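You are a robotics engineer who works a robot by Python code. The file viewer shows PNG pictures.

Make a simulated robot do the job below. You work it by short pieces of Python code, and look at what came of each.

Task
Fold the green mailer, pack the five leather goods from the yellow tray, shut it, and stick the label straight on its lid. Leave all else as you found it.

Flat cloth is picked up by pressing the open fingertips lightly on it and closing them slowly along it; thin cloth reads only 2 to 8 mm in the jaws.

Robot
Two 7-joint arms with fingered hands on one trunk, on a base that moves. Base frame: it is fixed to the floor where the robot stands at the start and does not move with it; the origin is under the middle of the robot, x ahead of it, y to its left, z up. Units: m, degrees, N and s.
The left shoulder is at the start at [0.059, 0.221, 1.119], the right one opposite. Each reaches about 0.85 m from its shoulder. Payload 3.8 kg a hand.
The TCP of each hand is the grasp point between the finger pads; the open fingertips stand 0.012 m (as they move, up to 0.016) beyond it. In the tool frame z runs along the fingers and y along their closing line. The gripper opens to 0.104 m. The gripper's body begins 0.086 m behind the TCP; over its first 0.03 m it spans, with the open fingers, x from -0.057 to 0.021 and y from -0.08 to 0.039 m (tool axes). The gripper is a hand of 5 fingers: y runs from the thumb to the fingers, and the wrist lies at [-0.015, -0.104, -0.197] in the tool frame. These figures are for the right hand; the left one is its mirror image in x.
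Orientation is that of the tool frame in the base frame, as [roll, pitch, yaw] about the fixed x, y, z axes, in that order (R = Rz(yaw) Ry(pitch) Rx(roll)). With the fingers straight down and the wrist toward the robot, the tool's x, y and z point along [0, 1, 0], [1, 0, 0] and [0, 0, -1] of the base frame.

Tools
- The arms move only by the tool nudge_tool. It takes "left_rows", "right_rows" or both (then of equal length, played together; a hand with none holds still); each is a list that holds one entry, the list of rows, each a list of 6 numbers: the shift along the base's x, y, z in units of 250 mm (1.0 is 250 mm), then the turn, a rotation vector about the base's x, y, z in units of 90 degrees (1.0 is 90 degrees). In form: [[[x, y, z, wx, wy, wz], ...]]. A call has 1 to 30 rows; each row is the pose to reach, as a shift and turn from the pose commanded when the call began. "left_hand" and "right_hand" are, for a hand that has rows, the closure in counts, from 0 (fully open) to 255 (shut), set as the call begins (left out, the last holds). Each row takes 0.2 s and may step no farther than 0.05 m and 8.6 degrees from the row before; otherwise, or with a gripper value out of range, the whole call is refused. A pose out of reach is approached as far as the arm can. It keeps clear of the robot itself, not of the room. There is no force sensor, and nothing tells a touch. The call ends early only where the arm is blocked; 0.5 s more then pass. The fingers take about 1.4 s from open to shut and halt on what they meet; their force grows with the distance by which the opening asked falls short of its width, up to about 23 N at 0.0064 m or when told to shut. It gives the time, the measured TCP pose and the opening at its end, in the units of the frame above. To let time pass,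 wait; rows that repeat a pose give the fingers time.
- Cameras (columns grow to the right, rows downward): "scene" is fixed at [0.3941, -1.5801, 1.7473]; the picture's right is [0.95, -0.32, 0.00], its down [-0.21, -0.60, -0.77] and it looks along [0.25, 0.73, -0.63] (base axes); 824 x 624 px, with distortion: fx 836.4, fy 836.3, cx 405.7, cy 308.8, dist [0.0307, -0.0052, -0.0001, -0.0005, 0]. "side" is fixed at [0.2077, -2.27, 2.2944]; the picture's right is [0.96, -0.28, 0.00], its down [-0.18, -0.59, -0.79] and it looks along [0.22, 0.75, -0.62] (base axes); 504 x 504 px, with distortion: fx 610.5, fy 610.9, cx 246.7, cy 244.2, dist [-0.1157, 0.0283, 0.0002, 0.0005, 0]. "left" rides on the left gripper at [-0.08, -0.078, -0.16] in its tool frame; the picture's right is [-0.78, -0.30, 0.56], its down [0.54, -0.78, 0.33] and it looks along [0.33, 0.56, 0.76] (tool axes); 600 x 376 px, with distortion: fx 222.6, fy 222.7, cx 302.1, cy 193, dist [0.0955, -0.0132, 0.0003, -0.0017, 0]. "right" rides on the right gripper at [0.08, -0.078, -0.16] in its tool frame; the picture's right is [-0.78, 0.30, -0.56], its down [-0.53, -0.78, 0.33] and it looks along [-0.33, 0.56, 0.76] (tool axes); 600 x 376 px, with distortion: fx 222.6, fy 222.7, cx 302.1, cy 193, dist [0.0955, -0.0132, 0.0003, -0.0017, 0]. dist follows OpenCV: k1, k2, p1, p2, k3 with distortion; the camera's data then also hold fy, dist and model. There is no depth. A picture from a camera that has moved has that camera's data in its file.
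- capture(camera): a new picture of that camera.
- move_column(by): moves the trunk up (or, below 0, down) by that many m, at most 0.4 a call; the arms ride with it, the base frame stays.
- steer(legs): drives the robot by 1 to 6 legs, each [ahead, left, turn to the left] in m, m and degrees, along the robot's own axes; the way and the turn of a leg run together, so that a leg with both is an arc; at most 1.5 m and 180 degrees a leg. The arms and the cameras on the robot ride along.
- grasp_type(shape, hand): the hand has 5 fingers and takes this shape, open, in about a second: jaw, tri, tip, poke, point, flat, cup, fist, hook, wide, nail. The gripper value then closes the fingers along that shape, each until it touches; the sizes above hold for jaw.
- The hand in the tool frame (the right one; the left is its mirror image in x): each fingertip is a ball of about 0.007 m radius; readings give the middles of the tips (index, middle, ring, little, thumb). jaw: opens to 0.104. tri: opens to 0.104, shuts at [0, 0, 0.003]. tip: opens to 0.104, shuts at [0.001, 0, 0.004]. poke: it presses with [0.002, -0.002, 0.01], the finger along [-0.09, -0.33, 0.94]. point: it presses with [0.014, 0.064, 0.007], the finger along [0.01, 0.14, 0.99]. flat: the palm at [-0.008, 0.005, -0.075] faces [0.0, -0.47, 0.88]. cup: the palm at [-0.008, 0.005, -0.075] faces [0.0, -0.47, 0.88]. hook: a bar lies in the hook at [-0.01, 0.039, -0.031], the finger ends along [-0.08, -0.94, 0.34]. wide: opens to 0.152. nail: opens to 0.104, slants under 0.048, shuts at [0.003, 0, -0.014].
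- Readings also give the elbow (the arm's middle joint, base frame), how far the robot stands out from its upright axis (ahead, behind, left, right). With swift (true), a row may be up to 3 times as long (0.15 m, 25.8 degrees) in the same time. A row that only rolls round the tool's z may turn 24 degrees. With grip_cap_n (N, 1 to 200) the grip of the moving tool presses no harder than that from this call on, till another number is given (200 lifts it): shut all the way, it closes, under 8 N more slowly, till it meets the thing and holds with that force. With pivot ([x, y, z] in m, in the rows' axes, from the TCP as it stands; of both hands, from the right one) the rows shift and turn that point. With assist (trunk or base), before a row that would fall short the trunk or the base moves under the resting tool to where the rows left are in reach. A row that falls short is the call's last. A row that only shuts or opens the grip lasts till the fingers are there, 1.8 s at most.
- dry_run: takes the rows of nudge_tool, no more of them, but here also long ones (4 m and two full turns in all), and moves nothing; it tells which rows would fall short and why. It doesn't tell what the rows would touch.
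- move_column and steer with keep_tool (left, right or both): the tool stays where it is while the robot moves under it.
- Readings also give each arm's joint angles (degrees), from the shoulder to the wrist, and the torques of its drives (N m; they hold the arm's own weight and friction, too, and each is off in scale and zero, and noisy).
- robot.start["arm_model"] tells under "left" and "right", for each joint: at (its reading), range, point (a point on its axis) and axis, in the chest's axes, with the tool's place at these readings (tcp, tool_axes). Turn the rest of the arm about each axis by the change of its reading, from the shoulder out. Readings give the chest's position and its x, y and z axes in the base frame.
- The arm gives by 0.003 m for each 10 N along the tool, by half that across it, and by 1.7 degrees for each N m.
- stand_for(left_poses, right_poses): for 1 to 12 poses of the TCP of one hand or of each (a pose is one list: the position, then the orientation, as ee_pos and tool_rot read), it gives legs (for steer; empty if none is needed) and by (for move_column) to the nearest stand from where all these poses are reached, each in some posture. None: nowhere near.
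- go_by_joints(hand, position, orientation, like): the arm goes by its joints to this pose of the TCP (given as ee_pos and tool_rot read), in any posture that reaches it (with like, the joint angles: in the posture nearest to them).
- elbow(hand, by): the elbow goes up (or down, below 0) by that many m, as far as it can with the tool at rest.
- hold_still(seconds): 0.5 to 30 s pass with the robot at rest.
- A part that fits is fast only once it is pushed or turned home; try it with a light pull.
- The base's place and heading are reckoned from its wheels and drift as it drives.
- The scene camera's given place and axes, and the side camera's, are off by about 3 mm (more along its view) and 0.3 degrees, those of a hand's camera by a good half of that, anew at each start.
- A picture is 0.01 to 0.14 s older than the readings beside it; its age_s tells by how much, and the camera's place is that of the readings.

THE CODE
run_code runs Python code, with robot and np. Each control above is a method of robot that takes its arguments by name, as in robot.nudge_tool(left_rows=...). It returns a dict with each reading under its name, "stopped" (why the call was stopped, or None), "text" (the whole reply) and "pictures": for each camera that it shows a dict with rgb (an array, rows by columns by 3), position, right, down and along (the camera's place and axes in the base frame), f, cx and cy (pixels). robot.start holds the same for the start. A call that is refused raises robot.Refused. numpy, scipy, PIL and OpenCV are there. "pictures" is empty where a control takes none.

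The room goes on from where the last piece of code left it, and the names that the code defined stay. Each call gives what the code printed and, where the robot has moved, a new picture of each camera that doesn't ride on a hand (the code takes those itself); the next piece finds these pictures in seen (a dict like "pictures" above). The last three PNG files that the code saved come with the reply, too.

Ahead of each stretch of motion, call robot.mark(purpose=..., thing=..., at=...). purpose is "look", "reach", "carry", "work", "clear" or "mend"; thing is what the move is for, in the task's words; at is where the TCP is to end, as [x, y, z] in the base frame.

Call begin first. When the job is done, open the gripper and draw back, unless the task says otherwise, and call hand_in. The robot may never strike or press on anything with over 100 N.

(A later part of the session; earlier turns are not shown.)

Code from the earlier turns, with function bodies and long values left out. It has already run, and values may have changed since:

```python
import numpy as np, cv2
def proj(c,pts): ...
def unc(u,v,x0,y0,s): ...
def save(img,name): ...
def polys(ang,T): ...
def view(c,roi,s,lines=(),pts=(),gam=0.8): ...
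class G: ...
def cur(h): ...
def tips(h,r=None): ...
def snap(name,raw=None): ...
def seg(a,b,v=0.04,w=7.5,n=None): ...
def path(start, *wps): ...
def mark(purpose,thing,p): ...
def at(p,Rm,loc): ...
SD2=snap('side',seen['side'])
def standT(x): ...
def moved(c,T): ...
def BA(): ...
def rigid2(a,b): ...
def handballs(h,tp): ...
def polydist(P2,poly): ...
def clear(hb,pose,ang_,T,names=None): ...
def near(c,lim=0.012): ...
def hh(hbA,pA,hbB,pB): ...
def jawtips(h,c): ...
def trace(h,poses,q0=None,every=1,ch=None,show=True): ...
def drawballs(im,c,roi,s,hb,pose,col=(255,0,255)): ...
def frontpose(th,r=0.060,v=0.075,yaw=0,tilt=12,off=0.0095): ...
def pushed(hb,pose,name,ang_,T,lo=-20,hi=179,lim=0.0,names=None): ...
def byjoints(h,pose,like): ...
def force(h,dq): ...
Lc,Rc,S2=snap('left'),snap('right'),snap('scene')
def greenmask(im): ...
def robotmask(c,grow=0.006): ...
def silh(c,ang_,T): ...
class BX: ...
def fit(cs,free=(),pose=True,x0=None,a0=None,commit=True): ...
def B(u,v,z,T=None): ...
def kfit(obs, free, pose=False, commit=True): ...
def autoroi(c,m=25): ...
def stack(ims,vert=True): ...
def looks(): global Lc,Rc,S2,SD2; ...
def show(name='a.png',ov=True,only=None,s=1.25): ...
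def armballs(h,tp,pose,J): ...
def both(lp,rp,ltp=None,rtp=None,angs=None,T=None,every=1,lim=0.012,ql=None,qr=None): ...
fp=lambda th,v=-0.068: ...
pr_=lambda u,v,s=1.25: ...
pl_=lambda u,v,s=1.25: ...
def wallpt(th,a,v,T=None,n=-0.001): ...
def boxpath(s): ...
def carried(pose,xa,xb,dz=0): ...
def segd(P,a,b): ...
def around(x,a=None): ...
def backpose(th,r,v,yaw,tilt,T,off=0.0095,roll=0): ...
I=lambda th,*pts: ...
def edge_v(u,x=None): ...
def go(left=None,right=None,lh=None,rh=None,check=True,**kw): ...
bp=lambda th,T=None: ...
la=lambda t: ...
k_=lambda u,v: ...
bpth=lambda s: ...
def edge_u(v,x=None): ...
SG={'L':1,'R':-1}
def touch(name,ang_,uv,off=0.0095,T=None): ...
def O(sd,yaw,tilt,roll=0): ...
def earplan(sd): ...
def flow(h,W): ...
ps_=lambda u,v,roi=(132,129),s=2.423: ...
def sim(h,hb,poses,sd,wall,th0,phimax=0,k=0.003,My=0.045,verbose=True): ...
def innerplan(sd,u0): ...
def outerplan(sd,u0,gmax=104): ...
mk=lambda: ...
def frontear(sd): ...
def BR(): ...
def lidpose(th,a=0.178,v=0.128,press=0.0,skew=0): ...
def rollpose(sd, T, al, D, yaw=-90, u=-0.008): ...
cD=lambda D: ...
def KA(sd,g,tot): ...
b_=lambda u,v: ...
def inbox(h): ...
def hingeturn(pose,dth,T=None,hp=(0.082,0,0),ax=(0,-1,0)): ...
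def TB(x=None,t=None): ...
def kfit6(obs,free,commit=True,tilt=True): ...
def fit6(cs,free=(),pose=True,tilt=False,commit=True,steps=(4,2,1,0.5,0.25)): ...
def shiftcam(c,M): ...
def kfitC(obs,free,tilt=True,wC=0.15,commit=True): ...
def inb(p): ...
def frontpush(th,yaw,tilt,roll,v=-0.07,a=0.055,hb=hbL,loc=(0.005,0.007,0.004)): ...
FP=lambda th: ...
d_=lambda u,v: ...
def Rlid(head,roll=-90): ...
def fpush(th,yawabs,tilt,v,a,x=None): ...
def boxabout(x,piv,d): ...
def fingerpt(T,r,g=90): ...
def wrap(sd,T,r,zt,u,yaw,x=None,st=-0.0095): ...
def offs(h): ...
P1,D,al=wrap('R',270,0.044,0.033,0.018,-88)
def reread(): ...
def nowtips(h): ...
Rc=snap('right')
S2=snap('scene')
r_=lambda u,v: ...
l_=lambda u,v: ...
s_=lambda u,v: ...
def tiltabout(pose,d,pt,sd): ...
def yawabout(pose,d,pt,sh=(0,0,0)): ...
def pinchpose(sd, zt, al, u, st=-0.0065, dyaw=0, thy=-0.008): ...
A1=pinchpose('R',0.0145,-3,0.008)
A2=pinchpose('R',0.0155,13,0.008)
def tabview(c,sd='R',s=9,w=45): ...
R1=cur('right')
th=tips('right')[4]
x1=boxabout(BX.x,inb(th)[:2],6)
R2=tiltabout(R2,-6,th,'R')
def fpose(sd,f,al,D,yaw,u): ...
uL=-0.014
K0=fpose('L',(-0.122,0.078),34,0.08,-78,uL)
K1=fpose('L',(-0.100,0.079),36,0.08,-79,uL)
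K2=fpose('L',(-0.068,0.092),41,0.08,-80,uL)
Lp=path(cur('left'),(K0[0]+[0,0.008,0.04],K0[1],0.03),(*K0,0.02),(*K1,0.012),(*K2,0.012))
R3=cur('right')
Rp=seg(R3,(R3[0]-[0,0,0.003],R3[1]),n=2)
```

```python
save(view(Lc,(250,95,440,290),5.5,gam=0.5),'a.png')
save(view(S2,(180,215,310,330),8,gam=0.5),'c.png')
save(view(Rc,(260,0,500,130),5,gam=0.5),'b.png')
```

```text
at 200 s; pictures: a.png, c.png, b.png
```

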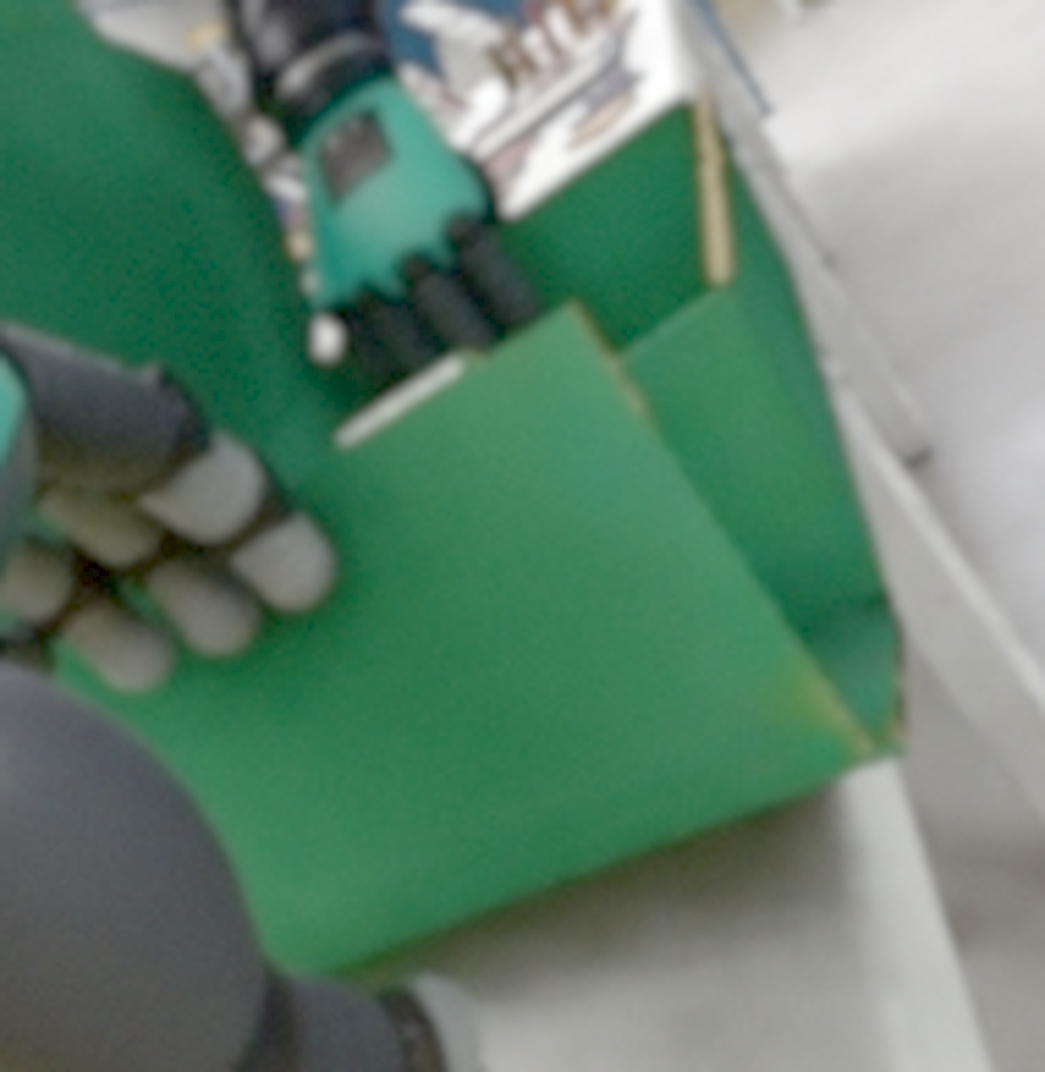

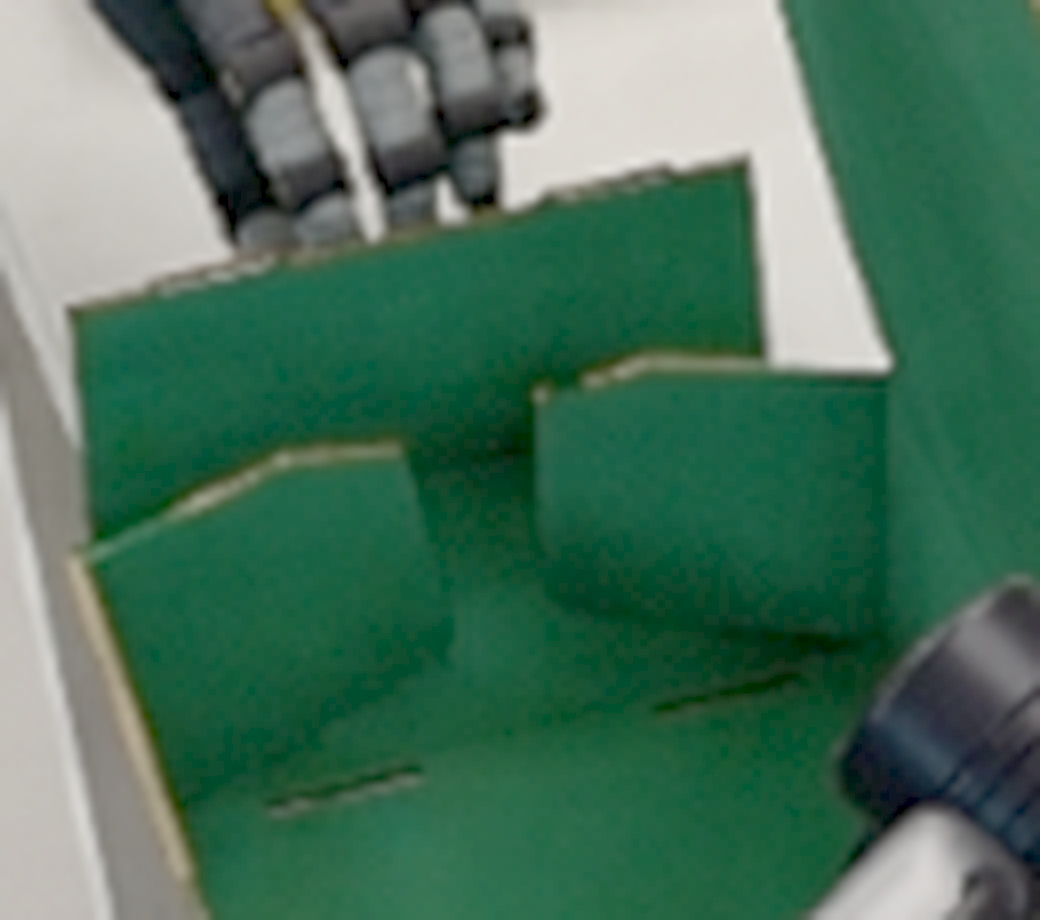

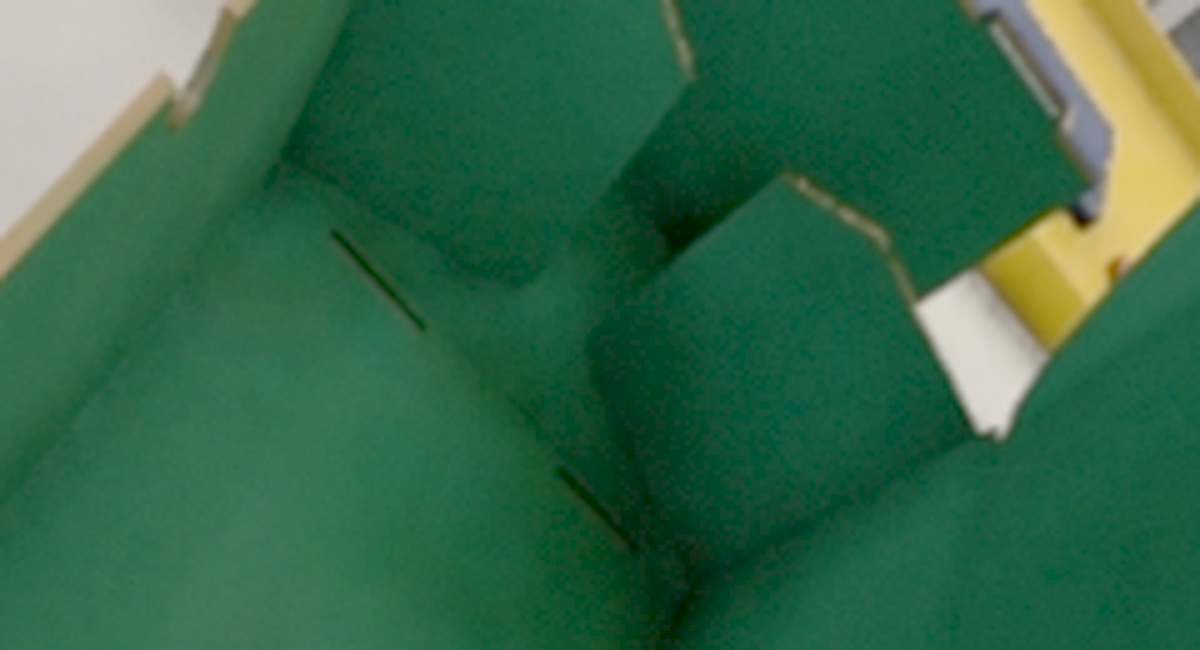

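```python
l_=lambda u,v:unc(u,v,250,95,5.5); s_=lambda u,v:unc(u,v,180,215,8); r_=lambda u,v:unc(u,v,260,0,5)
obs=[(Lc,'front',(-.159,-.1225),l_(702,98)),(Lc,'front',(-.159,.1225),l_(720,282)),(Lc,'inL',(-.075,.286),l_(574,302)),(Lc,'outL',(-.082,.203),l_(903,752)),(Lc,'base',(-.082,.126),l_(899,615)),
(S2,'front',(-.159,.1225),s_(76,555)),(S2,'back',(.159,.1225),s_(888,374)),(S2,'inL',(-.075,.286),s_(70,310)),(S2,'inL',(.075,.286),s_(746,158)),(S2,'efL',(-.141,.199),s_(402,450)),(S2,'ebL',(.141,.199),s_(538,393)),(S2,'base',(-.043,.119),s_(346,790)),(S2,'base',(.043,.119),s_(728,694)),
(Rc,'efL',(-.141,.199),r_(692,78)),(Rc,'ebL',(.141,.199),r_(788,176)),(Rc,'inL',(.075,.286),r_(1090,190)),(Rc,'base',(-.043,.119),r_(379,280)),(Rc,'base',(.043,.119),r_(597,510)),(Rc,'back',(.159,.1225),r_(985,437))]
BX.a.update(KA('L',18,108))
kfit6(obs,['front','back','outL','inL','efL','ebL'],tilt=False)
print('L tips',np.round(inb(tips('left')),3).tolist())
P=polys(BX.a,TB()); 
for n in ('efL','ebL','inL'): print(n,np.round(inb(P[n])*[1,-1,1]+[0,0.126,0],3).tolist())
```

```text
box [ 0.5093 -0.5268  3.3447] tilt [0. 0. 0.] {'front': 85.3, 'back': 83.5, 'lid': 4.8, 'ebL': 66.9, 'efL': 70.8, 'topL': 45.0, 'outL': 15.4, 'ebR': 90.0, 'efR': 90.0, 'topR': 90.0, 'outR': 90.0, 'inR': 90.0, 'inL': 50.5, 'wingL': -1.4} 
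res [3.6 2.2 1.7 2.3 3.5 1.7 2.8 0.9 0.7 1.5 0.7 1.4 1.4 1.8 0.9 2.7 0.7 0.8 0.9]
base corners z [0. 0. 0. 0.]
L tips [[-0.014, 0.188, 0.09], [0.002, 0.191, 0.09], [0.02, 0.194, 0.094], [0.033, 0.205, 0.105], [-0.018, 0.249, 0.04]]
efL [[-0.082, 0.003, 0.003], [-0.01, -0.022, 0.009], [-0.015, -0.022, 0.065], [-0.038, -0.014, 0.075], [-0.088, 0.003, 0.075]]
ebL [[0.082, 0.004, 0.003], [0.091, 0.004, 0.075], [0.042, -0.017, 0.076], [0.019, -0.026, 0.067], [0.012, -0.026, 0.011]]
inL [[-0.078, -0.078, 0.027], [0.078, -0.078, 0.027], [0.075, -0.051, 0.098], [-0.075, -0.051, 0.098]]
at 200 s; pictures: none, as the robot has not moved
```

```python
BX.x=np.array([0.510,-0.529,3.0]); DD=0.095
def fp_(g,T,r): return fingerpt(T,r,g)
seq=[(17,122,0.064,34),(17,136,0.063,26),(17,148,0.062,20),(17,158,0.062,16)]
W=[fpose('L',fp_(g,T,r),al,DD,-84,uL) for g,T,r,al in seq]
for P,(g,T,r,al) in zip(W,seq): print(np.round(fp_(g,T,r),3),near(clear(handballs('left',jawtips('left',cD(DD))),P,{**KA('L',g,T),'efL':80 if T>150 else 70,'ebL':80 if T>150 else 67},TB()),0.02))
Lp=path(cur('left'),*[(*P,0.012,6) for P in W]); trace('left',Lp,every=3)
mark('work','green mailer (raise and roll the left wall)',W[-1][0])
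go(left=Lp,lh=cD(DD))
print(G.r['left_joint torques'],G.r['left_fingertips']); print('L tips',np.round(inb(tips('left')),3).tolist())
looks(); BX.a.update(KA('L',17,158)); show(only=['base','front','back','outL','inL'])
save(view(S2,(180,215,310,330),8,gam=0.5),'c.png')
```

```text
[-0.05   0.089] inL:idx3 -1
[-0.036  0.08 ] inL:idx3 -1 efL:idx3 12 ebL:ring3 13
[-0.027  0.071] efL:idx3 -1 inL:idx3 -1 ebL:ring3 0
[-0.02   0.062] inL:mid3 -1 efL:idx3 1 ebL:ring3 5
0 [ 17  36 -18  84 112 -78 -89] err 0.000 0.0 elb [ 0.14 -0.12  1.  ] wr [ 0.46 -0.11  0.96]
3 [ 21  39 -26  93  98 -74 -76] err 0.000 0.0 elb [ 0.15 -0.11  1.01] wr [ 0.47 -0.16  1.01]
4 [ 23  39 -30  95  93 -72 -71] err 0.000 0.0 elb [ 0.16 -0.11  1.01] wr [ 0.48 -0.18  1.01]
  left t 201.4 p [ 0.4841 -0.3354  0.8634] off mm [-1.8  2.2  9.8] deg 1.3 gap 0.0813 q [ 24  39 -28  95  94 -73 -71]
[2.21, 5.25, -0.28, 1.16, -2.37, 0.2, -0.25] [[-0.006, 0.0544, 0.0012], [0.0113, 0.0459, 0.0036], [0.028, 0.048, -0.0002], [0.0422, 0.0465, -0.0138], [0.0001, -0.0479, 0.003]]
L tips [[-0.017, 0.142, 0.076], [-0.0, 0.151, 0.072], [0.017, 0.152, 0.076], [0.03, 0.159, 0.089], [-0.02, 0.239, 0.044]]
Traceback (most recent call last):
  File "code133", line 10, in <module>
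    looks(); BX.a.update(KA('L',17,158)); show(only=['base','front','back','outL','inL'])
    ~~~~~^^
  File "code8", line 3, in cam
    def cam(name,p): return corr(p,DD[name])
                                   ~~^^^^^^
TypeError: 'float' object is not subscriptable
at 201 s; pictures: scene, side
```

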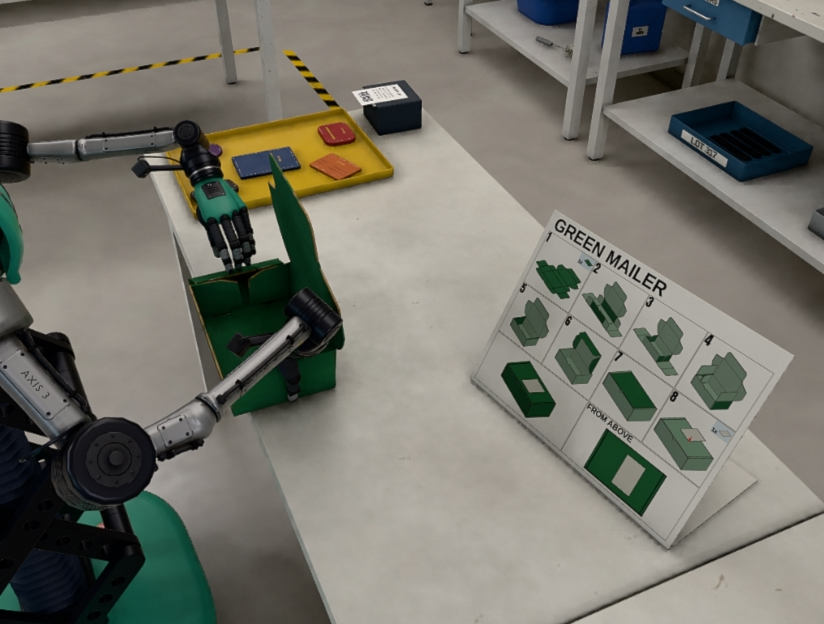

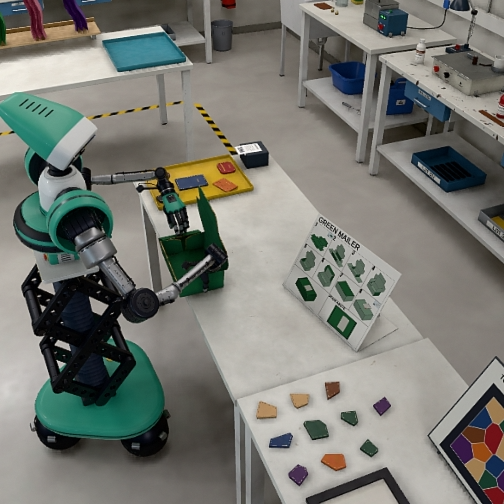

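```python
DW=0.095
print(type(D)); 
DD={n:np.zeros(6) for n in ('scene','side','right','left')}
Cold=G.C.copy(); BA()
for n,ref in (('scene',S2),('side',SD2)):
    c=snap(n); print(n,np.round((c['position']-ref['position'])*1e3,3),np.round(np.degrees(np.linalg.norm(np.array(c['along'])-ref['along'])),4))
import copy; DD_saved=copy.deepcopy(DD); np.savez('calib.npz',**DD)
looks(); BX.a.update(KA('L',17,150)); show(only=['base','front','back','outL','inL'])
save(view(S2,(180,215,310,330),8,gam=0.5),'c.png'); save(view(Lc,(250,80,460,300),5,gam=0.5),'b.png')
print(force('left',np.array(G.log[-1]['left_joint torques'])-np.array(G.log[-2]['left_joint torques'])))
```

```text
<class 'numpy.float64'>
scene [-0.4  3.6 -3. ] [-0.25  0.26  0.28]
side [-0.1 -0.1 -0.4] [0.05 0.02 0.07]
right [ 1.2 -1.8 -2. ] [-0.33  0.14 -0.17]
left [ 0.2  0.1 -2. ] [-0.12 -0.24  0.02]
stand 1 [0.5938 9.7658] 0.07653914385109865
z 0.801247607307869 sd 0.0016456895024247156 cost 26.58790892146022 196
scene [-0.  0.  0.] 0.0
side [-0. -0.  0.] 0.0
scene roi (164, 123, 374, 438) scale 2.984
[-5.9787  2.253  16.1005]
at 201 s; pictures: a.png, c.png, b.png
```

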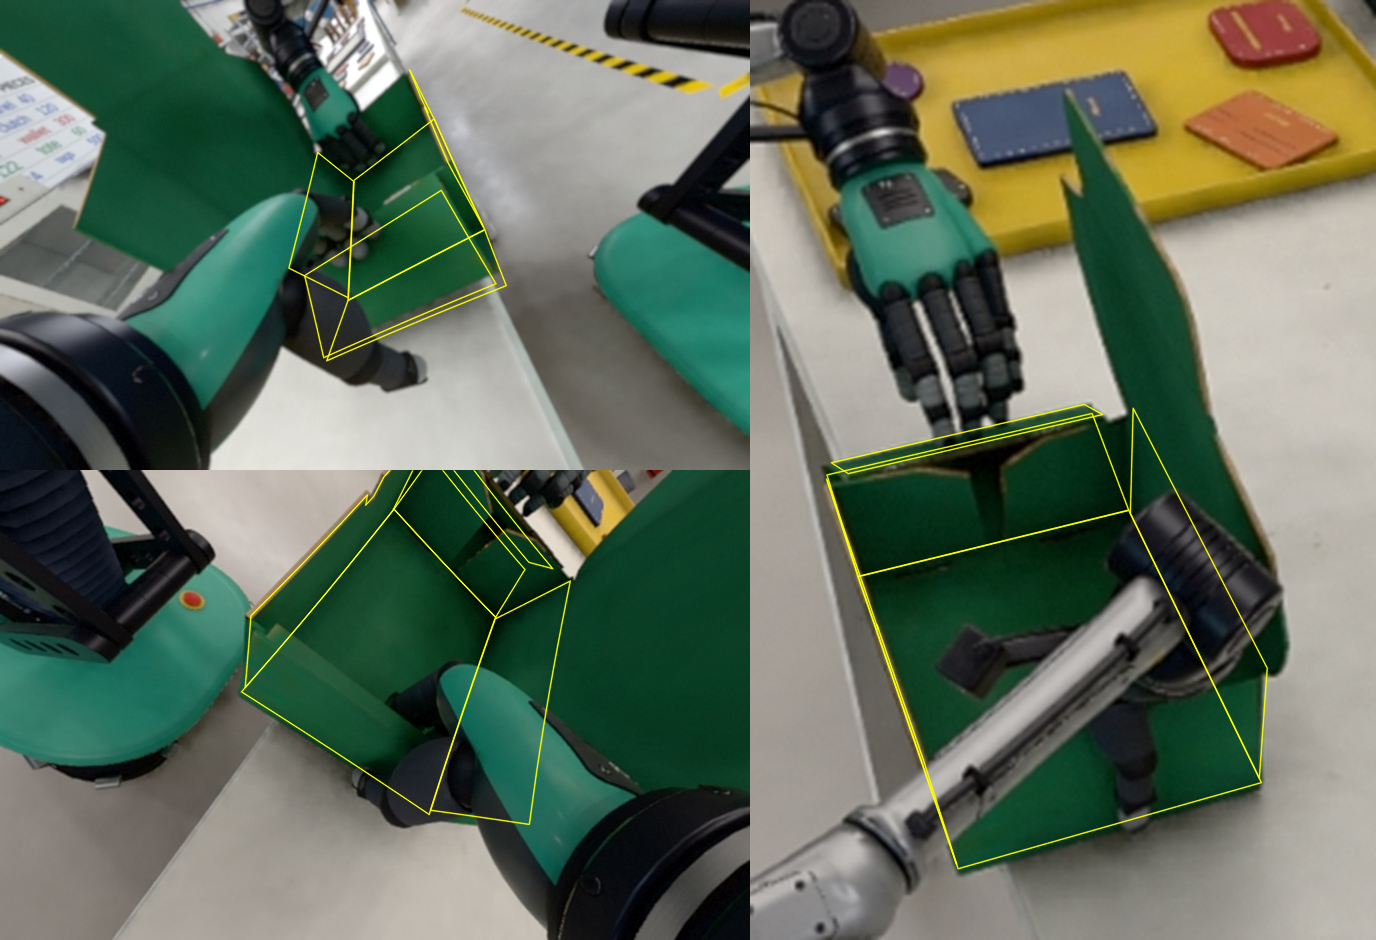

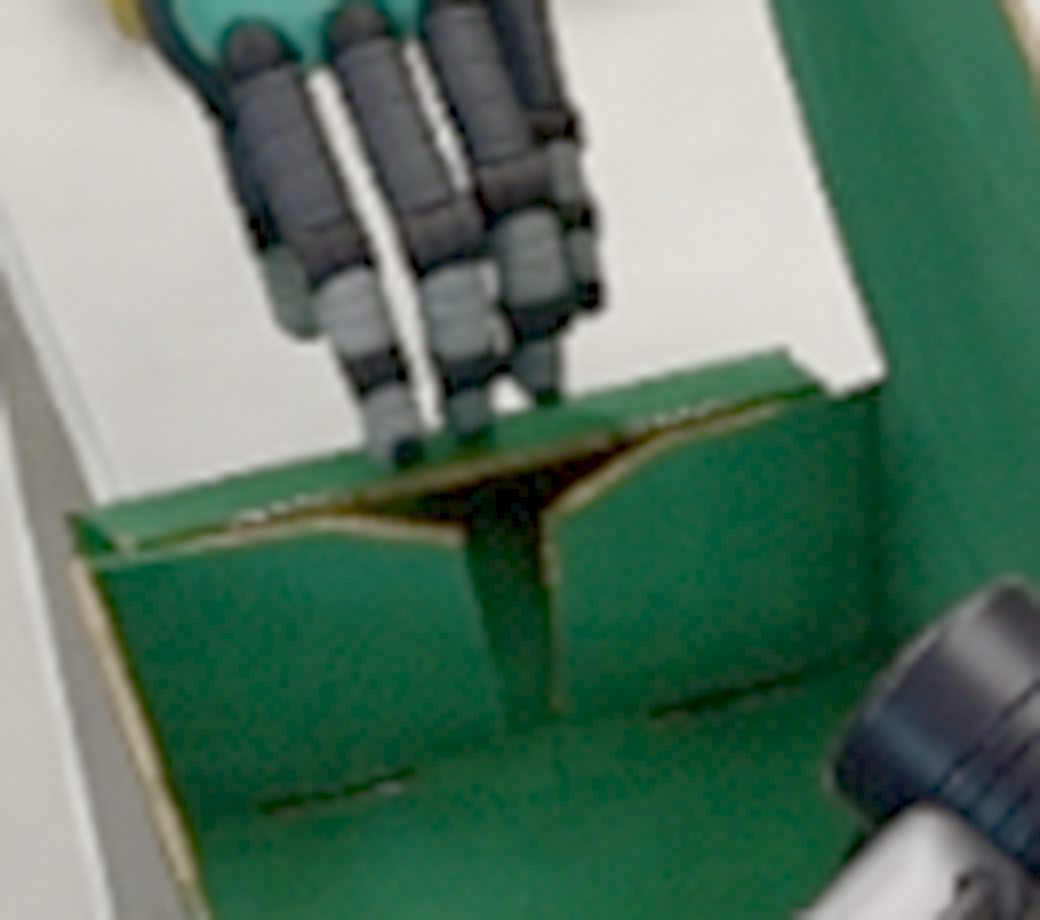

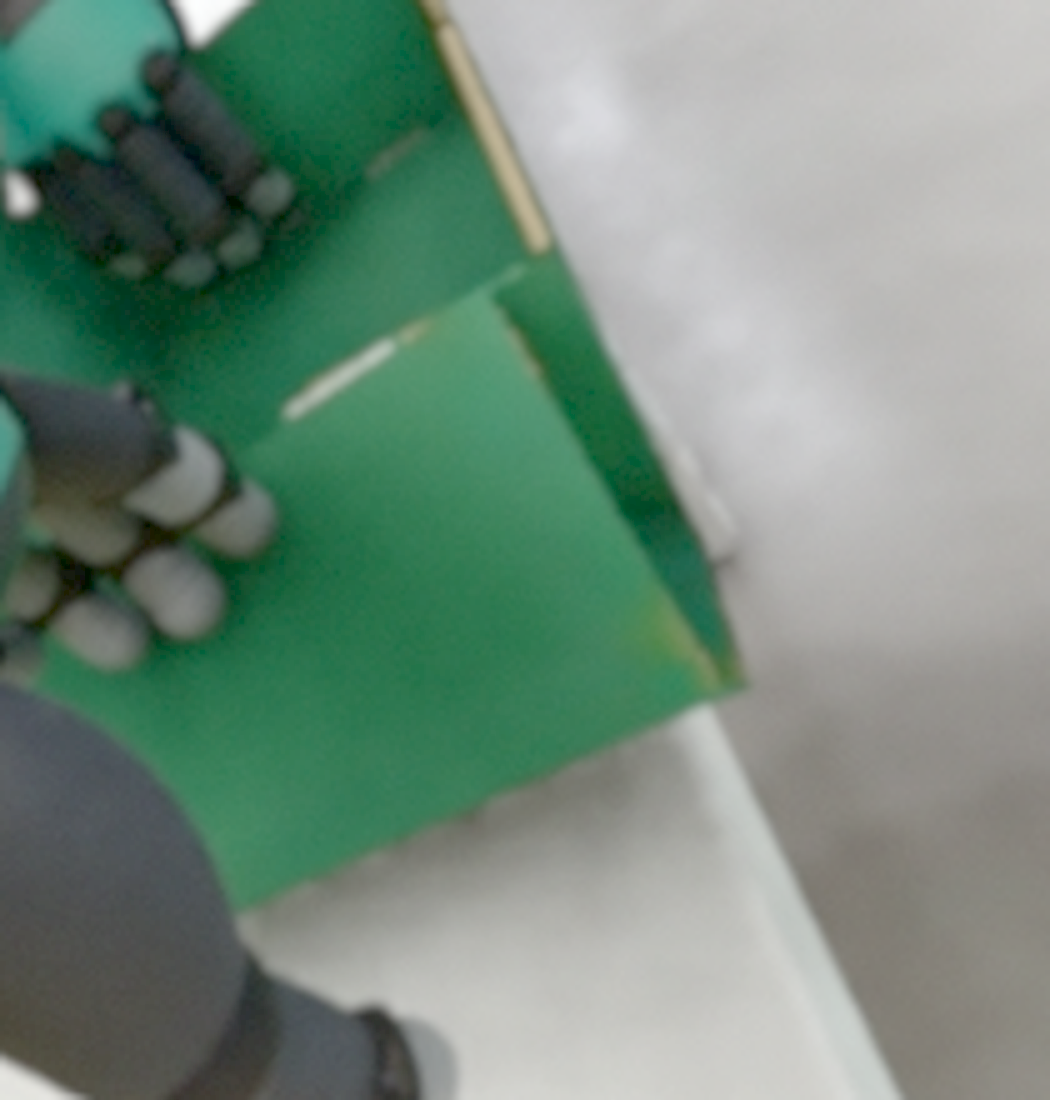

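```python
seq=[(28,150,0.060,20),(45,155,0.060,32),(60,158,0.060,42),(75,160,0.060,45),(88,171,0.060,39)]
W=[fpose('L',fp_(g,T,r),al,DW,-86,uL+0.004) for g,T,r,al in seq]
for P,(g,T,r,al) in zip(W,seq): print(np.round(fp_(g,T,r),3),near(clear(handballs('left',jawtips('left',cD(DW))),P,{**KA('L',g,T),'efL':88,'ebL':88},TB()),0.02))
Lp=path(cur('left'),*[(*P,0.012,6) for P in W]); both(Lp,None,lim=-1,every=4)
mark('work','green mailer (raise and roll the left wall)',W[-1][0])
go(left=Lp)
print(G.r['left_joint torques'],G.r['left_fingertips']); print('L tips',np.round(inb(tips('left')),3).tolist())
looks(); BX.a.update(KA('L',88,171)); BX.a.update(efL=89,ebL=89); show(only=['base','front','back','outL','inL'])
save(view(S2,(180,215,310,330),8,gam=0.5),'c.png'); save(view(Lc,(250,60,480,300),4.5,gam=0.5),'b.png')
```

```text
[-0.021  0.082] inL:mid3 -1 efL:idx3 17 ebL:mid3 19
[-0.003  0.096] inL:mid3 -1 efL:idx3 20 ebL:ring3 20
[0.016 0.105] inL:mid3 -1 outL:th3 17
[0.037 0.11 ] inL:mid3 -1 outL:th3 9
[0.06  0.101] inL:mid3 -1 outL:th3 3 efL:th3 5 ebL:th3 18
0   L[] R[]
4   L[] R[]
8   L[] R[]
end q [ 20  25 -25  87 104 -73 -83] [ 29  49 -39  96  80 -74 -62]
  left t 203.7 p [ 0.4927 -0.4248  0.8763] off mm [-1.7  0.   0.6] deg 0.8 gap 0.0791 q [ 20  28 -27  88 106 -71 -83]
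[5.81, 2.08, 2.81, 5.64, 1.2, 0.31, 0.08] [[-0.0067, 0.048, 0.0036], [0.0113, 0.0459, 0.0036], [0.028, 0.048, -0.0002], [0.0422, 0.0465, -0.0138], [-0.0001, -0.0499, 0.0032]]
L tips [[-0.016, 0.065, 0.101], [0.002, 0.068, 0.1], [0.019, 0.069, 0.104], [0.032, 0.08, 0.114], [-0.014, 0.142, 0.041]]
scene roi (164, 123, 374, 438) scale 2.984
at 204 s; pictures: scene, side, a.png, c.png, b.png
```

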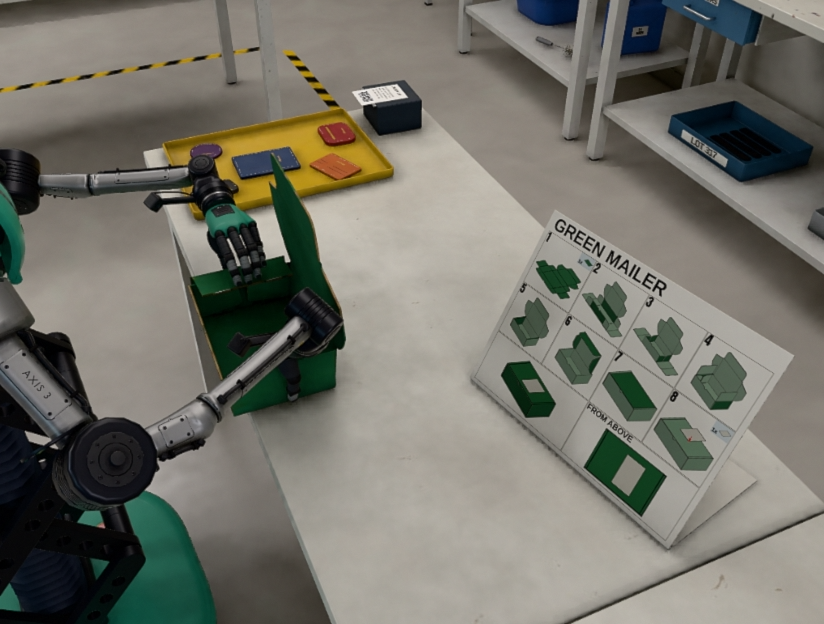

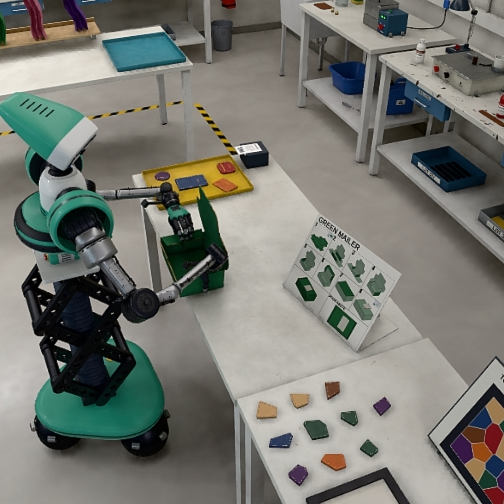

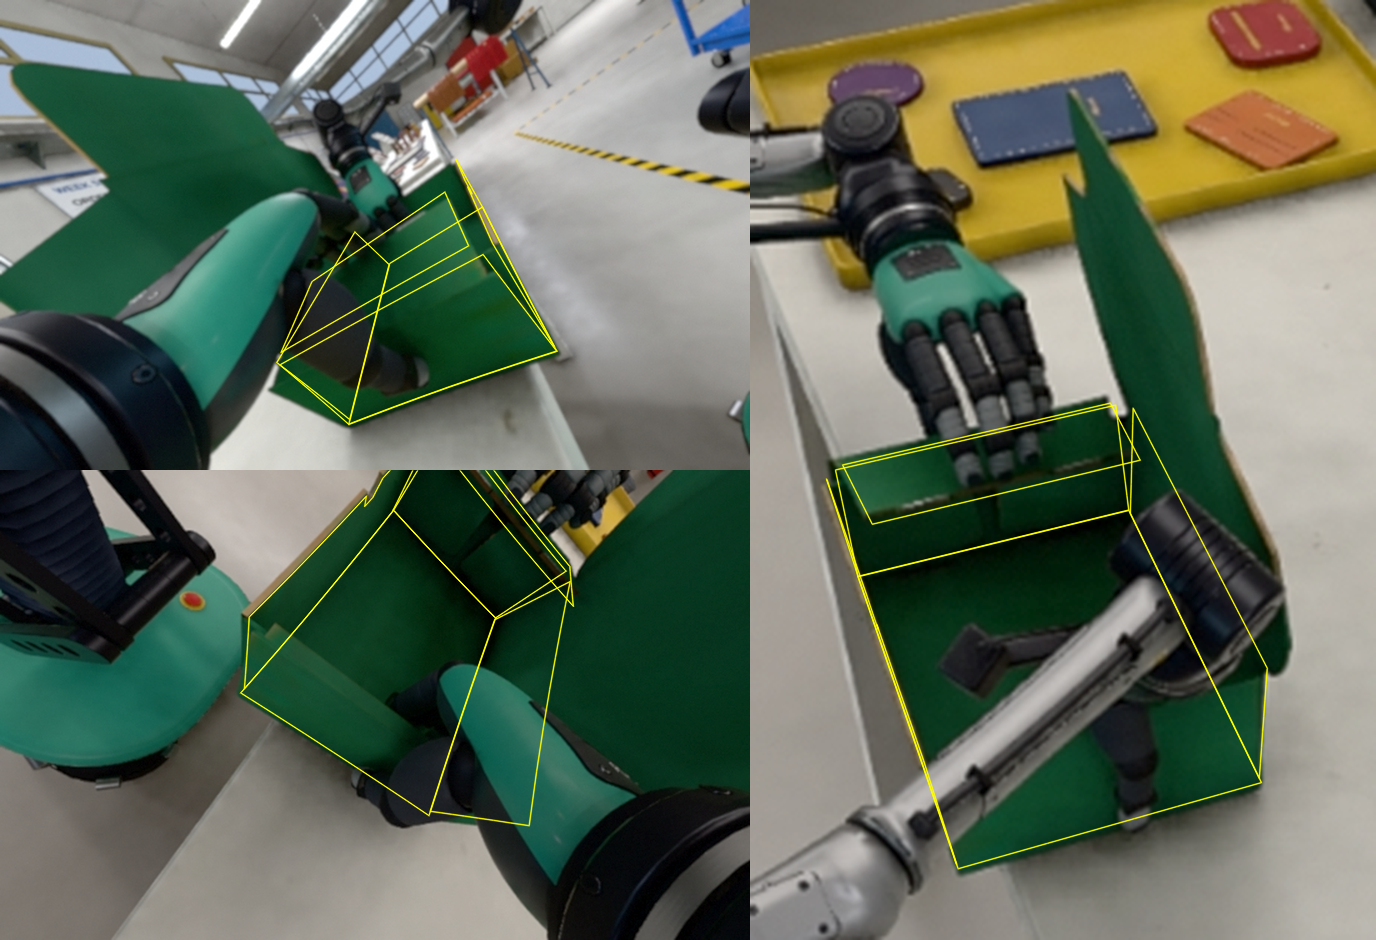

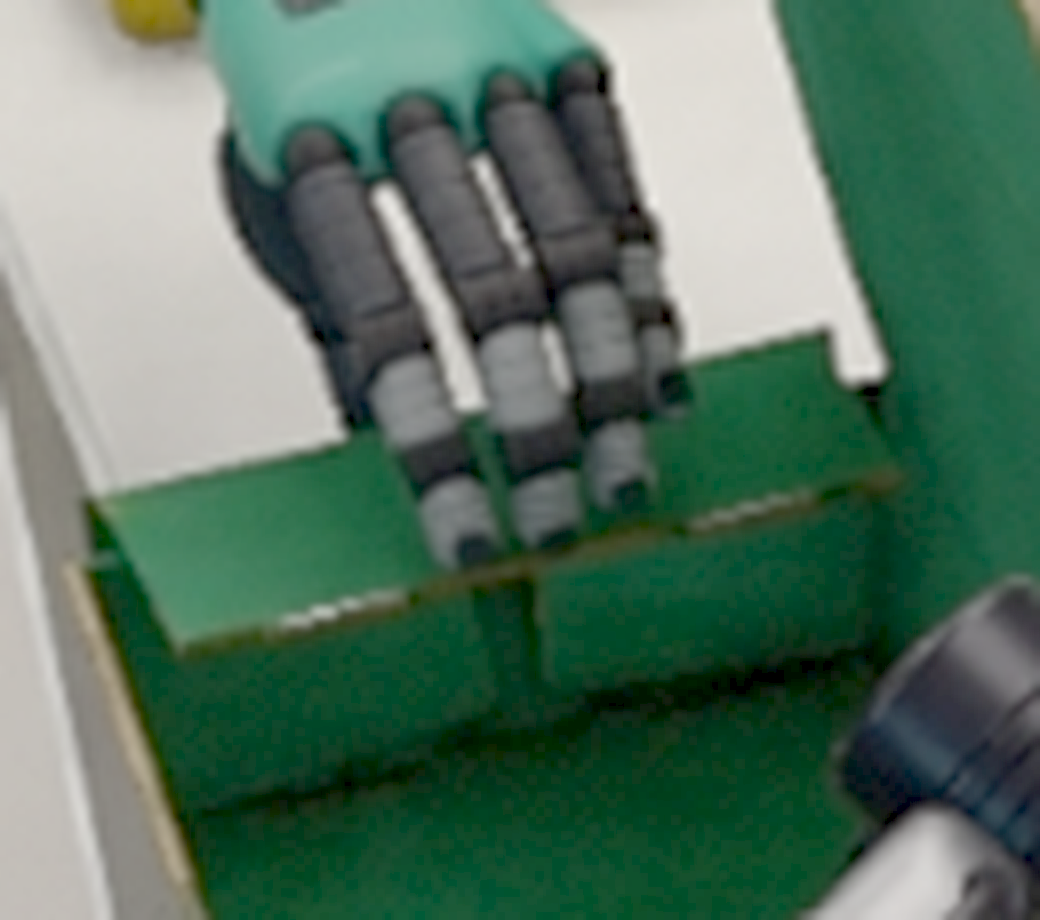

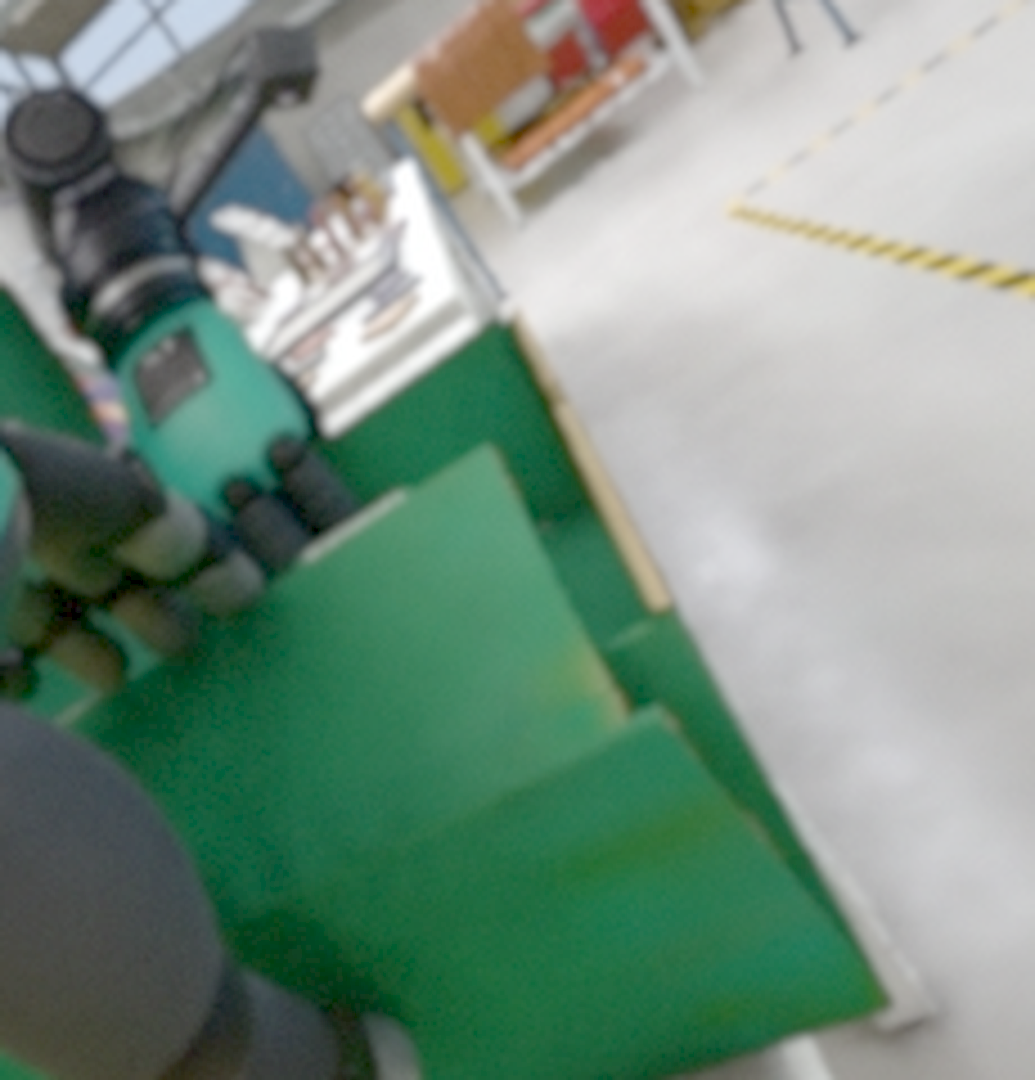

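```python
uL=-0.010
S_=[]
for T,r,zt in ((178,0.055,0.052),(208,0.057,0.040),(238,0.059,0.026),(250,0.062,0.018)):
    P,D_,al=wrap('L',T,r,zt,uL,-88,st=-0.009); S_.append((P,cD(D_),T))
    print(T,np.round(P[0],4),round(D_,3),round(al),cD(D_),near(clear(handballs('left',jawtips('left',cD(D_))),P,KA('L',90,T),TB()),0.012))
both([s[0] for s in S_],None,ltp=jawtips('left',120),lim=-1)
mark('work','green mailer (roll the left inner wall)',S_[-1][0][0])
for (P,c,T),n in zip(S_[:3],(2,3,3)):
    go(left=seg(cur('left'),P,n=n),lh=c); print(G.r['left_joint torques'],np.round(inb(tips('left')),3).tolist()); BX.a.update(KA('L',90,T))
    if np.linalg.norm(offs('left'))>0.006: print('held up'); break
looks(); show(only=['base','front','back','outL','inL'])
save(view(S2,(180,215,310,330),8,gam=0.5),'c.png')
```

```text
178 [ 0.4946 -0.4275  0.8773] 0.08 31 95 inL:mid3 -1 outL:th3 -1 efL:th3 2
208 [ 0.4947 -0.4288  0.856 ] 0.074 18 112 inL:mid3 -2 outL:th3 -1 efL:th3 2
238 [ 0.4944 -0.4219  0.8349] 0.056 8 155 inL:mid3 -1 outL:th3 -1 efL:th3 2 topL:th1 12
250 [ 0.4941 -0.4175  0.8256] 0.047 6 178 inL:mid3 -1 outL:th3 -1 efL:th3 1 topL:th1 12
0   L[] R[]
1   L[] R[]
2   L[] R[]
3   L[] R[]
end q [ 34  31 -46  93  79 -69 -60] [ 25  47 -34  97  77 -77 -62]
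  left t 204.6 p [ 0.4922 -0.4275  0.8788] off mm [-2.4  0.1  1.5] deg 0.4 gap 0.0682 q [ 24  29 -31  92 100 -71 -76]
[6.76, 1.24, 3.48, 5.25, 1.35, 0.72, 0.09] [[-0.017, 0.068, 0.092], [-0.0, 0.064, 0.094], [0.017, 0.072, 0.097], [0.031, 0.077, 0.106], [-0.014, 0.137, 0.052]]
  left t 205.7 p [ 0.4933 -0.4279  0.8573] off mm [-1.4  0.9  1.3] deg 0.4 gap 0.0533 q [ 29  30 -38  94  87 -70 -66]
[6.78, 2.76, 2.88, 4.32, 0.35, 0.75, 0.13] [[-0.016, 0.07, 0.062], [0.001, 0.068, 0.062], [0.018, 0.073, 0.064], [0.031, 0.078, 0.076], [-0.013, 0.133, 0.043]]
  left t 206.8 p [ 0.4925 -0.4216  0.8368] off mm [-1.8  0.3  1.9] deg 0.3 gap 0.0373 q [ 32  30 -43  95  78 -71 -60]
[6.52, 2.51, 3.2, 4.04, 0.22, 0.53, 0.11] [[-0.017, 0.084, 0.034], [-0.0, 0.081, 0.034], [0.017, 0.081, 0.038], [0.031, 0.088, 0.05], [-0.013, 0.134, 0.028]]
scene roi (164, 123, 374, 438) scale 2.984
at 207 s; pictures: scene, side, a.png, c.png
```

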